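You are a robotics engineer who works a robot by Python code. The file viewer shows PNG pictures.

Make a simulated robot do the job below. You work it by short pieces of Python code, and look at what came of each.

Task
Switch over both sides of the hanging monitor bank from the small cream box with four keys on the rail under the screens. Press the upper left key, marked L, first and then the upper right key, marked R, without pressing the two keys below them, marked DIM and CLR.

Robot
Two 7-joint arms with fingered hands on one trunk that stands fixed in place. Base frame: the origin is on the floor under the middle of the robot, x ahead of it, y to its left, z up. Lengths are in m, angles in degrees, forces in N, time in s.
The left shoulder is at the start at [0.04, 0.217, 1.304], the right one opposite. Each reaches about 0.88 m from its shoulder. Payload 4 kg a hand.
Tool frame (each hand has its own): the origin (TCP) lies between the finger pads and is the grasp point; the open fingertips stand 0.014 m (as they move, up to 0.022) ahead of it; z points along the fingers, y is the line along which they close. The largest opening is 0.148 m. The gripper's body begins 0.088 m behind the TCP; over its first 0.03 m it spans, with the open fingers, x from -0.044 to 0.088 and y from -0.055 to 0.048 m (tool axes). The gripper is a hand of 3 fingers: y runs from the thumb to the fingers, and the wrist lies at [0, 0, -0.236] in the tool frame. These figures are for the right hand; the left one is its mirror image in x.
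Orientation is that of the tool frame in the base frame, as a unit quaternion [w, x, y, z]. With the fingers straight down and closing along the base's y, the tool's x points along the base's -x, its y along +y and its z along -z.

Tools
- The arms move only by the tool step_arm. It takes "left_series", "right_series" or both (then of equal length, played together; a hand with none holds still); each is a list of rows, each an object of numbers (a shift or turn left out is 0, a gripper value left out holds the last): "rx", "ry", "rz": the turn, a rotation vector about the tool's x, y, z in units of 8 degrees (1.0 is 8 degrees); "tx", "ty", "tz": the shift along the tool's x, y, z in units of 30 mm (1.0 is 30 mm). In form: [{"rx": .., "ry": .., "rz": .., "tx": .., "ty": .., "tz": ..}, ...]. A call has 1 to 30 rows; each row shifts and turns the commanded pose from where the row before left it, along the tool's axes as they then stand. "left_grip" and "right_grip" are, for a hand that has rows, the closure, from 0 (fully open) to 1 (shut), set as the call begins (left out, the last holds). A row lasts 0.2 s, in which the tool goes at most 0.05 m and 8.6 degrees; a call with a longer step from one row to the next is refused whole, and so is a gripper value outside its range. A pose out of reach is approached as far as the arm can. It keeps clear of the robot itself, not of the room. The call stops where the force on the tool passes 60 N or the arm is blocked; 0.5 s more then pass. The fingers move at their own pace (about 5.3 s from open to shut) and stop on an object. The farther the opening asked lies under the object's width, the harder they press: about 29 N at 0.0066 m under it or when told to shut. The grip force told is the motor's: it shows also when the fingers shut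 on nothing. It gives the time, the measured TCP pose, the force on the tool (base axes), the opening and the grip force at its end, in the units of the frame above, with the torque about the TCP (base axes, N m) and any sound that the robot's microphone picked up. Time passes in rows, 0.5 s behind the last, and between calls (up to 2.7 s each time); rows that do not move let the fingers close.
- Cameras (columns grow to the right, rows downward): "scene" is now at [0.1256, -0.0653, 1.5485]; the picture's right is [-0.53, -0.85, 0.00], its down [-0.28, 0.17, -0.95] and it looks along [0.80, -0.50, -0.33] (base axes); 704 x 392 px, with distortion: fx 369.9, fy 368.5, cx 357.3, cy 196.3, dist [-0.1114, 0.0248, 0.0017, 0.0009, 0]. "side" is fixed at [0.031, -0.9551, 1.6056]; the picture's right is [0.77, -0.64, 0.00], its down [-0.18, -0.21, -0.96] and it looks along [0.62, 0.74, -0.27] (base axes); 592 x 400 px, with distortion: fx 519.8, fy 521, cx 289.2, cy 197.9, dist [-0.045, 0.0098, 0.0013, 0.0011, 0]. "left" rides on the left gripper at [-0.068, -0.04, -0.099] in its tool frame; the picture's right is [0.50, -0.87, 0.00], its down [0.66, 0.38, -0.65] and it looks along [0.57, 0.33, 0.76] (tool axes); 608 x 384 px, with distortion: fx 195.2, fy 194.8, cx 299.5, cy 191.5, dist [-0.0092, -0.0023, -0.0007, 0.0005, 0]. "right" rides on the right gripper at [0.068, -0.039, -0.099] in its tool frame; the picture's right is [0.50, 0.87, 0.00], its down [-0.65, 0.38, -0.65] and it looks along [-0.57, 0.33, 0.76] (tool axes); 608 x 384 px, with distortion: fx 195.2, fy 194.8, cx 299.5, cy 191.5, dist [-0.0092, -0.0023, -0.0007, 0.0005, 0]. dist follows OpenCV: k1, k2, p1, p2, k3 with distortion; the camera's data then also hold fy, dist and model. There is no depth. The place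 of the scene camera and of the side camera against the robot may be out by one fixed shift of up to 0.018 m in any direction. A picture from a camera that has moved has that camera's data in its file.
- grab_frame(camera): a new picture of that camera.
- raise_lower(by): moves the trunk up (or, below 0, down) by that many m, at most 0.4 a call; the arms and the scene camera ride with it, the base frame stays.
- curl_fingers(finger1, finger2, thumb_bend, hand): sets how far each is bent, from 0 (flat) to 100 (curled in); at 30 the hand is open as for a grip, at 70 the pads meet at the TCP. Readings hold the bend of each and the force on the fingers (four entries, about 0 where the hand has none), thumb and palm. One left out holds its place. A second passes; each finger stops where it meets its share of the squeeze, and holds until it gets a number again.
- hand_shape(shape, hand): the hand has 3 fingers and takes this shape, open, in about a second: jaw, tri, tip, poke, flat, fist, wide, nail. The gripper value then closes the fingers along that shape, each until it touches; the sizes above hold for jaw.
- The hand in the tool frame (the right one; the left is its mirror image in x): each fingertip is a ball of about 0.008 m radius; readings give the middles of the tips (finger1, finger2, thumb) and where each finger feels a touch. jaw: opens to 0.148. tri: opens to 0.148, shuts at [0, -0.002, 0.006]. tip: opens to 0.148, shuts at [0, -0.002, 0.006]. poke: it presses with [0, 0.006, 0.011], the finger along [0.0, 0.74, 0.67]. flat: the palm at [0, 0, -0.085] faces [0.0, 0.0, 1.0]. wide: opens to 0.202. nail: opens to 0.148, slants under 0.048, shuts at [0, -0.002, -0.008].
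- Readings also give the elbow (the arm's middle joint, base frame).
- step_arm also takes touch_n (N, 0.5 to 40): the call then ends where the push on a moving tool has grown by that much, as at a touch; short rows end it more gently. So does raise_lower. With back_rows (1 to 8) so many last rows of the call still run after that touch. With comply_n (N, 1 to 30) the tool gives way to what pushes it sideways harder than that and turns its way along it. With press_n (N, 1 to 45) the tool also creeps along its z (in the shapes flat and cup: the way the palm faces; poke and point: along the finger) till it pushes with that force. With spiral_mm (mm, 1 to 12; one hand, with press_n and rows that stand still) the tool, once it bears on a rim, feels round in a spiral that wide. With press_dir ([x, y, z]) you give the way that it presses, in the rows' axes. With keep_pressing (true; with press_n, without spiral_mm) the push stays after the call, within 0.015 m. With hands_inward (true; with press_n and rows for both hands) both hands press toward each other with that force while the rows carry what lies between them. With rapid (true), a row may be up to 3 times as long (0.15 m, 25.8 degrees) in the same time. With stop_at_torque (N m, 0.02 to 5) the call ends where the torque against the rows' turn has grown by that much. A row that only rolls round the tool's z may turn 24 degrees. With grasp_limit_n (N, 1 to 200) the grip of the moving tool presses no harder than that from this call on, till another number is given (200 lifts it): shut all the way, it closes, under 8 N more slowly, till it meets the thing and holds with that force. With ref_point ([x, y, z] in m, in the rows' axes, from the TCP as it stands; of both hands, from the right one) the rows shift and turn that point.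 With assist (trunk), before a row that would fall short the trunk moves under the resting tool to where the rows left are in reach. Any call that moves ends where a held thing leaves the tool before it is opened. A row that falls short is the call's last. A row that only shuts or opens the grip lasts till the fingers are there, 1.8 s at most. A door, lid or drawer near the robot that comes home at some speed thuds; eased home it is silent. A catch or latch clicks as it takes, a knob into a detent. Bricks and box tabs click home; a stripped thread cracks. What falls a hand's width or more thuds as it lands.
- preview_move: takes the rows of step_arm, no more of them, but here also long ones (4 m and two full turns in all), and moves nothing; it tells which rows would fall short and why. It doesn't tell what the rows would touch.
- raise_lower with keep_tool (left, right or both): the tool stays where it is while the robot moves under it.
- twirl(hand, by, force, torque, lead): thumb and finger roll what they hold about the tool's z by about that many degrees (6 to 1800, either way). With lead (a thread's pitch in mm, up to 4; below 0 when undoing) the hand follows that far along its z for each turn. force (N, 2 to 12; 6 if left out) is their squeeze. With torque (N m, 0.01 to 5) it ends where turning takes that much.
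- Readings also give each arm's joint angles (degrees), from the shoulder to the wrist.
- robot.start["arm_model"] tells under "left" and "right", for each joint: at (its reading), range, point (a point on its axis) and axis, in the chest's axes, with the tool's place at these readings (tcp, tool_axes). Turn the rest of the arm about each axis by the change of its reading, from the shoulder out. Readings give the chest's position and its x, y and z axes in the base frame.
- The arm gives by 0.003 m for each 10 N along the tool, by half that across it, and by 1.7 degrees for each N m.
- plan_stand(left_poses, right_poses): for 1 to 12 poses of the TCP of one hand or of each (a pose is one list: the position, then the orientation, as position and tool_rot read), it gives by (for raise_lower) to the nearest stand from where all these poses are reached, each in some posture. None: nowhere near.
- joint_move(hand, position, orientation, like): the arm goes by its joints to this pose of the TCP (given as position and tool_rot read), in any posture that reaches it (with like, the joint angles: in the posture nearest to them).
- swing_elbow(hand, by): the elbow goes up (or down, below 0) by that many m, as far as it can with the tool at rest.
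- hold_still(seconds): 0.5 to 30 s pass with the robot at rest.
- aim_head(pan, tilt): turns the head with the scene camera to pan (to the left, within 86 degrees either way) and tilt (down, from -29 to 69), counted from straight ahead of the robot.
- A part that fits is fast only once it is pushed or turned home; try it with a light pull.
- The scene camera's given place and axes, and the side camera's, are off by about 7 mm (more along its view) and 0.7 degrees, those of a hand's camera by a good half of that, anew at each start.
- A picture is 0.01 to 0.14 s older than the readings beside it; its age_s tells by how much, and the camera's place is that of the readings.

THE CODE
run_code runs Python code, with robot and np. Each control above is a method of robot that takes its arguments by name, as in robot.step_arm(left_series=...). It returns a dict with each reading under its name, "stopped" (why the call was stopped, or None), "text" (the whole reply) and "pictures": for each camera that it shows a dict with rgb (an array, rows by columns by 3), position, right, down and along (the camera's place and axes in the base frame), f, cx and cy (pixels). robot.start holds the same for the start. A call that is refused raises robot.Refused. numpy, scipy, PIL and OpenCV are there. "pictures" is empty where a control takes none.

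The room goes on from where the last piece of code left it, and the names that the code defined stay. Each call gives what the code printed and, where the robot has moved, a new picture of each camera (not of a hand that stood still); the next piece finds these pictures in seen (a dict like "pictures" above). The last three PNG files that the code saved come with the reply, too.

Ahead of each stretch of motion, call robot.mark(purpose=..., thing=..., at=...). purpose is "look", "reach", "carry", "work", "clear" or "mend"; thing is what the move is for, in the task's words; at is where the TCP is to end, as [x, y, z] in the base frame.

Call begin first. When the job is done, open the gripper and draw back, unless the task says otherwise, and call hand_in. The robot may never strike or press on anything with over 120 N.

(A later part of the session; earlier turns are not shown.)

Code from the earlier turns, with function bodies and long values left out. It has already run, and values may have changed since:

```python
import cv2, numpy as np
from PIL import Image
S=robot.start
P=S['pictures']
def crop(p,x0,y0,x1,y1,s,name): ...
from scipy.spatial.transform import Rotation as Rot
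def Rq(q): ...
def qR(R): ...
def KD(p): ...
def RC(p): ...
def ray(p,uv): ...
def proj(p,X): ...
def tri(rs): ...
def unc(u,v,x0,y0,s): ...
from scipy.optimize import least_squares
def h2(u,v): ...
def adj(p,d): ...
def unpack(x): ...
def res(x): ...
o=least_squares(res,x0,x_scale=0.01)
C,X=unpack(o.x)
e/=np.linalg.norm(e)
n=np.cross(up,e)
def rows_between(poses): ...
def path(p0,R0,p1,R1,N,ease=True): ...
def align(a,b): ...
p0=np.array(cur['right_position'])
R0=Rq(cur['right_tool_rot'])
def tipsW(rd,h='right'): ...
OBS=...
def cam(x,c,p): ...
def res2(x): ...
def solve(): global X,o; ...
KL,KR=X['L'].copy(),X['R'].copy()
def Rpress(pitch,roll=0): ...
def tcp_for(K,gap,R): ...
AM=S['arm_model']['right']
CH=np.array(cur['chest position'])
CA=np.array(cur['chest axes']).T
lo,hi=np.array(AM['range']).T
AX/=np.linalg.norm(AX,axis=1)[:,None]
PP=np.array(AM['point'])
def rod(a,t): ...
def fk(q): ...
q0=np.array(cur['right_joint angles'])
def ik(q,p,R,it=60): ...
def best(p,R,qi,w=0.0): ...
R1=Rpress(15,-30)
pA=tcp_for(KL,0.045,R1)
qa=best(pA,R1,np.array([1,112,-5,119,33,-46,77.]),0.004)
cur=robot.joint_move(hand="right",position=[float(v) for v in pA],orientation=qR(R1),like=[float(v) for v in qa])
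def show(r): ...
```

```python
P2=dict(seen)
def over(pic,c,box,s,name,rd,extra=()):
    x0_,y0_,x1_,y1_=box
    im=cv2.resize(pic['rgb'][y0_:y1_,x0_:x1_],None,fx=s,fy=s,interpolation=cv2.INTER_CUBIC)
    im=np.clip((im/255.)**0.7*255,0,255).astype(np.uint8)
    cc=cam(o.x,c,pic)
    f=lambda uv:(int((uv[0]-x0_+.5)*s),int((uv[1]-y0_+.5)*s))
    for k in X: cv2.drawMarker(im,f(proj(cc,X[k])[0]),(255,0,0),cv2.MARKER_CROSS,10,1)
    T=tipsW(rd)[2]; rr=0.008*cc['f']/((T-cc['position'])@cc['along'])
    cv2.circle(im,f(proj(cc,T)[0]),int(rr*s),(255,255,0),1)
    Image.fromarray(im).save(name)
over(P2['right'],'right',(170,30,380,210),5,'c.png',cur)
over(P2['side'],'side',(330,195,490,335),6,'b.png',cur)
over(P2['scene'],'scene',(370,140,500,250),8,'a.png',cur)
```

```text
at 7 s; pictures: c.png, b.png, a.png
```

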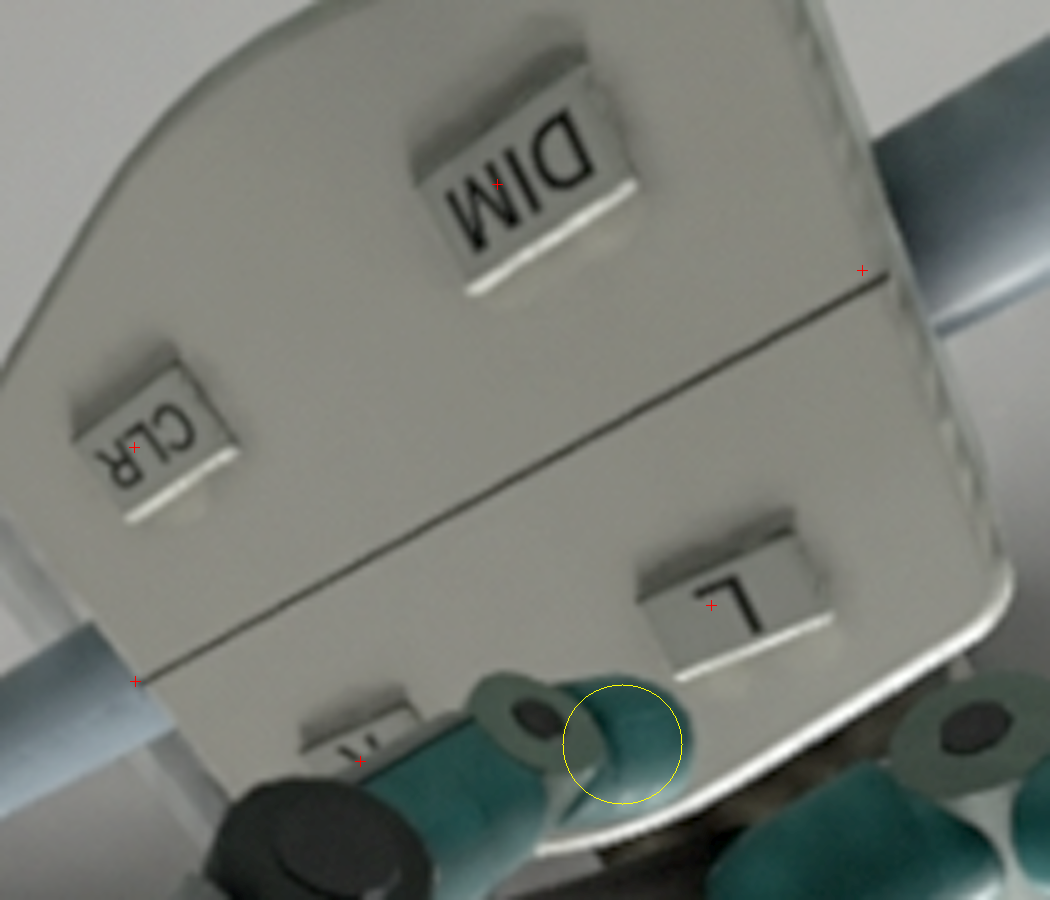

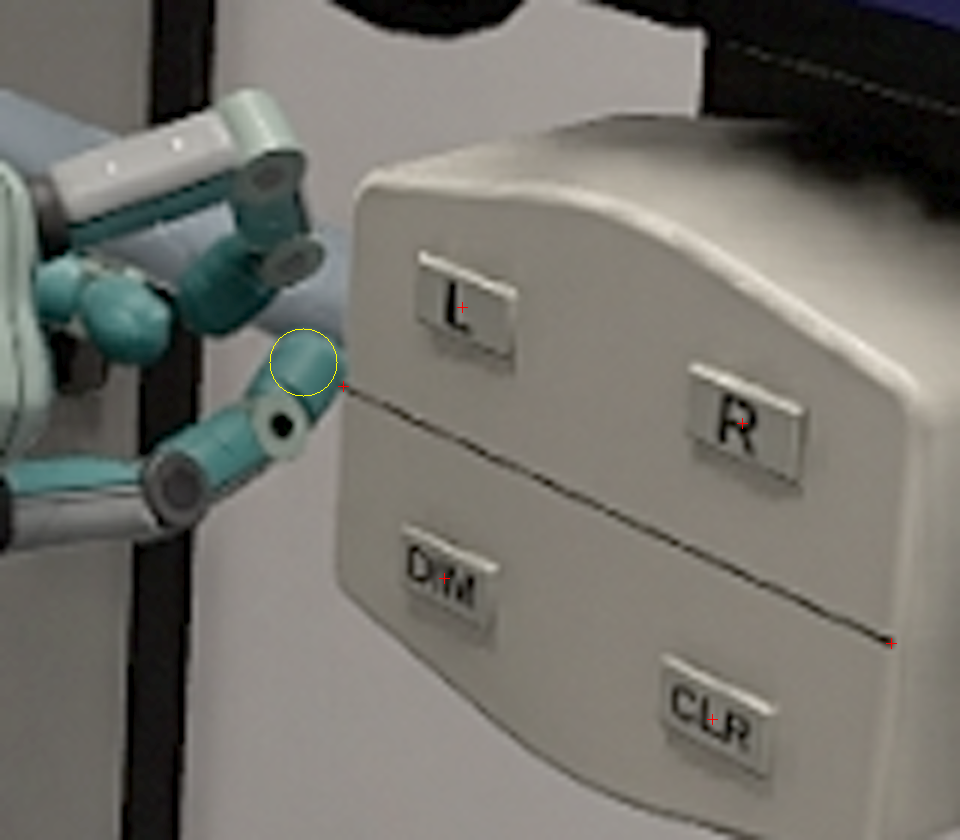

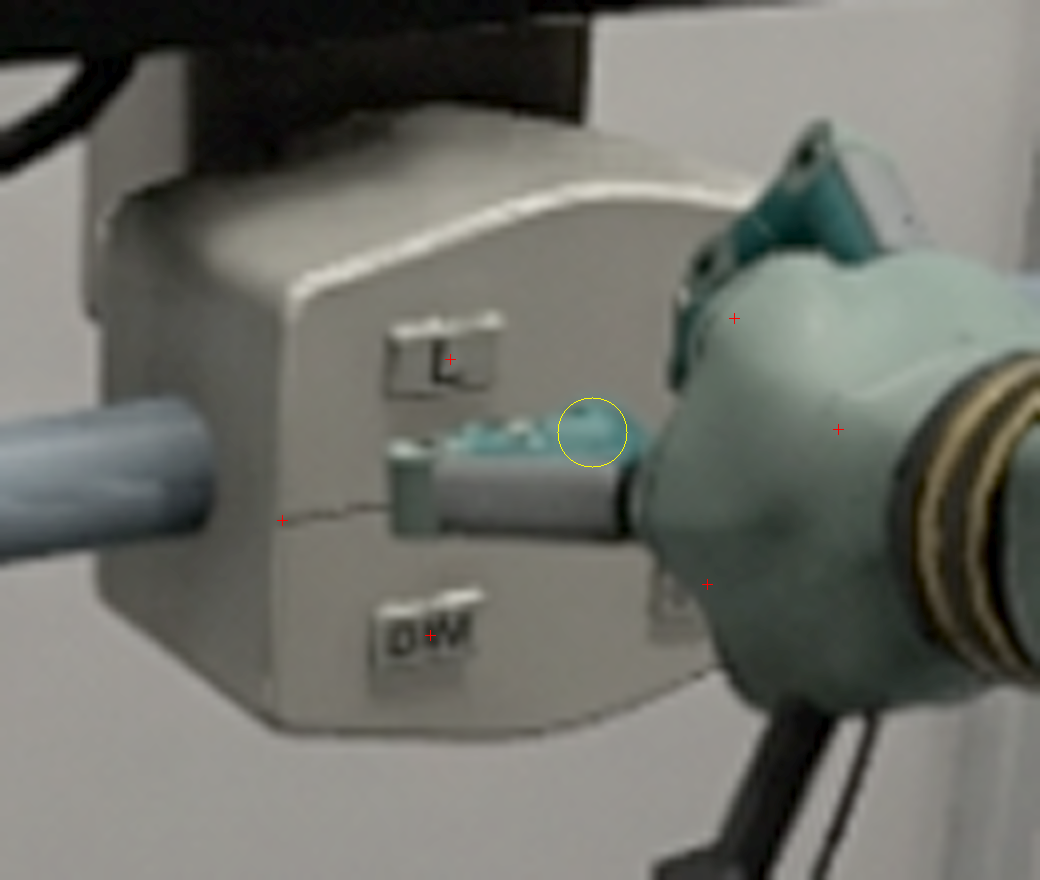

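```python
def diag(a,b,c,d):
    H=lambda p:np.r_[p,1.]
    x=np.cross(np.cross(H(a),H(c)),np.cross(H(b),H(d)));return x[:2]/x[2]
rt2={'L':diag((638,601),(790,530),(833,615),(677,679)),'DIM':diag((415,186),(586,60),(636,185),(470,292)),'CLR':diag((73,440),(175,362),(235,451),(128,520)),'sl':(887,276),'sr':(140,684)}
OBS+=[('right',P2['right'],k,unc(*v,170,30,5),0.6) for k,v in rt2.items()]
t2=tipsW(cur)
OBS+=[('side',P2['side'],t2[2],unc(309,363,330,195,6),1.0),('right',P2['right'],t2[2],unc(628,740,170,30,5),1.5)]
solve()
KL,KR=X['L'].copy(),X['R'].copy()
cc=cam(o.x,'right',P2['right'])
for v in ((638,601),(790,530),(833,615),(677,679)):
    oo,d=ray(cc,unc(*v,170,30,5));W=oo+d*((KL-oo)@n)/(d@n);print(((W-KL)@e).round(4),(W-KL)[2].round(4))
print('key proud',(X['sl']-KL)@n,(X['sr']-KR)@n)
print('tip rel L (e,up,n)',(t2[2]-KL)@e,(t2[2]-KL)[2],(t2[2]-KL)@n)
```

```text
cost 15.57029249099996 max 1.5106811535426157
L [ 0.6175 -0.5347  1.3274] [0.001  0.0007 0.0007]
R [ 0.6059 -0.6196  1.3277] [0.0012 0.001  0.0008]
DIM [ 0.618  -0.5345  1.256 ] [0.0013 0.0008 0.0008]
CLR [ 0.6062 -0.6192  1.2556] [0.001  0.001  0.0007]
sl [ 0.6263 -0.493   1.2918] [0.0013 0.0006 0.0007]
sr [ 0.6032 -0.6614  1.2914] [0.0009 0.0011 0.0007]
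0.0145 -0.0079
-0.0152 -0.0082
-0.0159 0.0083
0.0151 0.0084
key proud 0.003106749922036179 0.002959146055859388
tip rel L (e,up,n) 0.004108592232352697 -0.0033889942935327877 -0.0523137886846158
at 7 s; pictures: none, as the robot has not moved
```

```python
TC=np.array([0,0.0001,0.0056])
def press_rows(lead,K,depth=0.012,back=(0.008,0.012,0.008)):
    ps=list(lead)
    g=(tcp_for(K,0,R1)-ps[-1][0])@n
    while g>-depth+1e-4:
        g-=0.0015;ps.append((tcp_for(K,g,R1),R1))
    for b in back: ps.append((ps[-1][0]-b*n,R1))
    return rows_between(ps)
pc=np.array(cur['right_position']);Rc=Rq(cur['right_tool_rot'])
pB=tcp_for(KL,0.006,R1)
lead=[(pc,Rc)]+[(pc+(pB-pc)*a,R1) for a in np.linspace(0,1,9)[1:]]
rows=press_rows(lead,KL)
pv=robot.preview_move(right_series=rows);print(len(rows),pv['text'])
if 'every row is in reach' in pv['text']:
    robot.mark(purpose="work",thing="upper left key, marked L",at=[float(v) for v in tcp_for(KL,-0.003,R1)])
    cur=robot.step_arm(right_series=rows,touch_n=6,back_rows=3)
    show(cur)
    t=tipsW(cur)[2];print('tip rel L',(t-KL)@e,(t-KL)[2],(t-KL)@n+0.008)
```

```text
23 every row is in reach
right fingertips at the last pose, as now bent (base frame): [[0.564, -0.503, 1.336], [0.559, -0.531, 1.351], [0.594, -0.531, 1.327]]
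stopped None
clock: 12.8
right_position: [0.5819, -0.5273, 1.3293]
right_tool_rot: [0.577, 0.474, 0.623, 0.231]
right_contact_force: [-0.7, 0.1, 0.3]
right_torque: [-0.01, 0.05, -0.03]
right_opening: 0.0
right_finger_force: 0.0
right_shape: poke
right_bend: [78.0, 78.0, 89.0]
right_finger forces: [0.0, 0.1, 0.1, 0.1, 0.0, 0.0]
right_fingertips: [[0.0153, 0.01, -0.032], [-0.0164, 0.0096, -0.0324], [-0.0003, -0.0007, 0.0058]]
right_joint angles: [-11.4, 110.4, 9.1, 113.7, 37.0, -46.9, 72.5]
right_elbow: [0.0964, -0.5592, 1.4242]
right joints allow a turn about the tool's z of: [120.0, -320.0]
a touch in row 18; it went on from row 21
trunk travel left (down, up): [-0.473, 0.033]
chest position: [0.0042, -0.0035, 1.3019]
chest axes: [[1.0, 0.0, -0.0035], [0.0, 1.0, 0.0023], [0.0035, -0.0023, 1.0]]
head pan, tilt: [-31.8, 18.8]
heard: click
tip rel L -0.00115057260619021 0.00011100570646704888 -0.02282818454600628
at 13 s; pictures: scene, right, side
```

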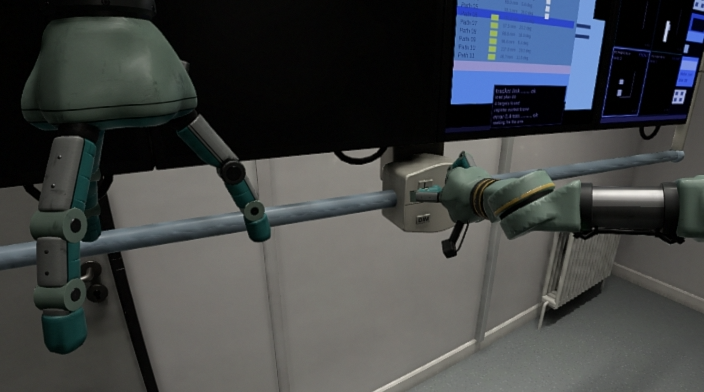

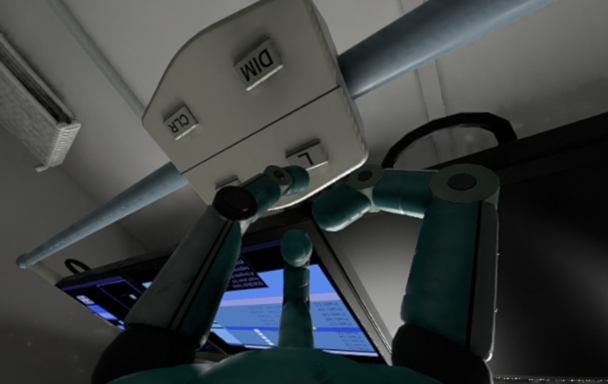

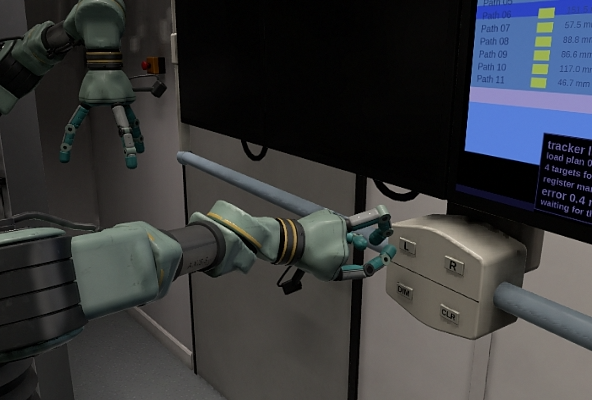

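```python
P3=dict(seen)
g=lambda p:cv2.cvtColor(p['rgb'][250:340,420:530],cv2.COLOR_RGB2GRAY).astype(np.float32)
sh=cv2.phaseCorrelate(g(P['side']),g(P3['side']))[0];print('box shift px',sh)
assert np.hypot(*sh)<1
pc=np.array(cur['right_position']);Rc=Rq(cur['right_tool_rot'])
pC=tcp_for(KR,0.018,R1)
rowsA=rows_between(path(pc,Rc,pC,R1,6))
robot.mark(purpose="reach",thing="upper right key, marked R",at=[float(v) for v in pC])
cur=robot.step_arm(right_series=rowsA)
t=tipsW(cur)[2];print(cur['stopped'],cur['right_contact_force'],'tip rel R',(t-KR)@e,(t-KR)[2],(t-KR)@n+0.008)
assert cur['stopped'] is None and np.linalg.norm(np.array(cur['right_position'])-pC)<0.004
pc=np.array(cur['right_position']);Rc=Rq(cur['right_tool_rot'])
pB=tcp_for(KR,0.006,R1)
lead=[(pc,Rc)]+[(pc+(pB-pc)*a,R1) for a in np.linspace(0,1,4)[1:]]
rows=press_rows(lead,KR)
robot.mark(purpose="work",thing="upper right key, marked R",at=[float(v) for v in tcp_for(KR,-0.003,R1)])
cur=robot.step_arm(right_series=rows,touch_n=6,back_rows=3)
show(cur)
t=tipsW(cur)[2];print('tip rel R',(t-KR)@e,(t-KR)[2],(t-KR)@n+0.008)
```

```text
box shift px (0.01721878064881821, 0.1207436878771162)
None [-0.3, -0.6, -0.2] tip rel R 0.0016571176191412871 -0.0020531102675747093 -0.01913734911386805
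stopped None
clock: 18.8
right_position: [0.571, -0.6137, 1.3281]
right_tool_rot: [0.58, 0.473, 0.62, 0.236]
right_contact_force: [0.2, 0.4, -0.4]
right_torque: [0.0, 0.0, 0.02]
right_opening: 0.0
right_finger_force: 0.1
right_shape: poke
right_bend: [78.0, 78.0, 90.0]
right_finger forces: [0.0, 0.0, 0.0, 0.0, 0.0, 0.0]
right_fingertips: [[0.0153, 0.01, -0.032], [-0.0164, 0.0096, -0.0324], [-0.0003, -0.0007, 0.0058]]
right_joint angles: [2.7, 106.9, -6.4, 101.7, 37.8, -28.9, 56.2]
right_elbow: [0.0653, -0.5697, 1.4071]
right joints allow a turn about the tool's z of: [140.0, -350.0]
a touch in row 13; it went on from row 16
trunk travel left (down, up): [-0.473, 0.033]
chest position: [0.0041, -0.0038, 1.3019]
chest axes: [[1.0, 0.0, -0.0035], [0.0, 1.0, 0.0025], [0.0035, -0.0025, 1.0]]
head pan, tilt: [-31.8, 18.8]
heard: click
tip rel R 0.00021545995636504048 -0.0013066156546663876 -0.021939969670555077
at 19 s; pictures: scene, right, side
```

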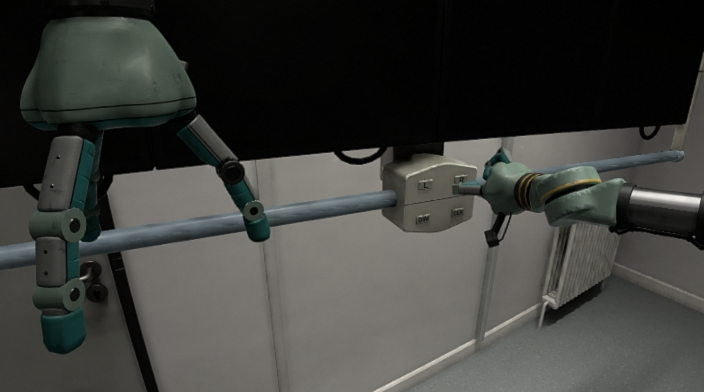

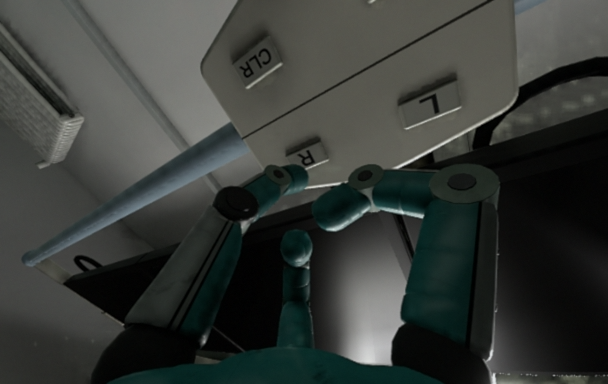

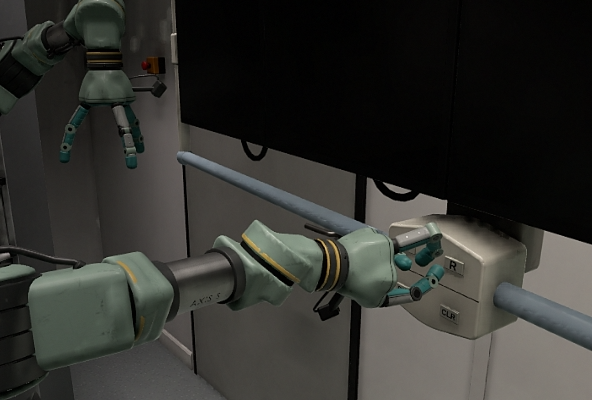

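```python
pc=np.array(cur['right_position']);Rc=Rq(cur['right_tool_rot'])
pD=pc-0.11*n
rows=rows_between(path(pc,Rc,pD,Rc,6))
pv=robot.preview_move(right_series=rows);print(pv['text'])
if 'every row is in reach' in pv['text']:
    robot.mark(purpose="clear",thing="small cream box with four keys",at=[float(v) for v in pD])
    cur=robot.step_arm(right_series=rows);print(cur['stopped'],cur.get('heard'))
    if cur['stopped'] is None:
        cur=robot.hand_shape(shape="jaw",hand="right")
    show(cur)
    fr=robot.grab_frame(camera='side')['pictures']['side']
    print('box shift px',cv2.phaseCorrelate(g(P['side']),g(fr))[0])
```

```text
every row is in reach
right fingertips at the last pose, as now bent (base frame): [[0.434, -0.572, 1.337], [0.43, -0.6, 1.352], [0.465, -0.6, 1.328]]
None None
stopped None
clock: 21.4
right_position: [0.456, -0.5988, 1.3298]
right_tool_rot: [0.58, 0.473, 0.62, 0.235]
right_contact_force: [0.5, -0.1, 0.3]
right_torque: [-0.01, -0.02, -0.04]
right_opening: 0.147
right_finger_force: 0.1
right_shape: jaw
right_bend: [31.0, 31.0, 30.0]
right_finger forces: [0.0, 0.1, 0.0, 0.1, 0.0, 0.0]
right_fingertips: [[0.0692, 0.0401, 0.0055], [-0.0686, 0.0403, 0.0066], [-0.0003, -0.0805, 0.0066]]
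right_joint angles: [42.1, 117.1, -46.3, 120.3, 30.3, -28.3, 65.2]
right_elbow: [-0.0418, -0.5517, 1.427]
trunk travel left (down, up): [-0.473, 0.033]
chest position: [0.0037, -0.0035, 1.3019]
chest axes: [[1.0, 0.0, -0.0028], [0.0, 1.0, 0.0025], [0.0028, -0.0025, 1.0]]
head pan, tilt: [-31.8, 18.8]
box shift px (0.01861562835136965, -0.0675771804964782)
at 21 s; pictures: scene, right, side
```

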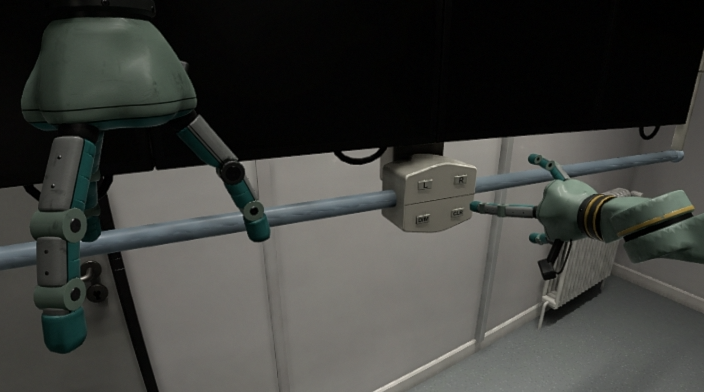

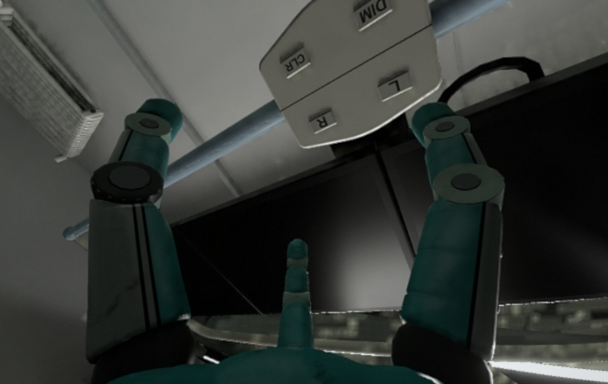

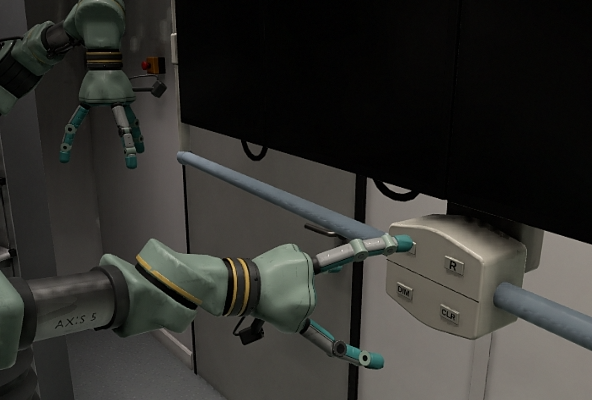

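Request:
hand_in()

```text
Handed in.
```

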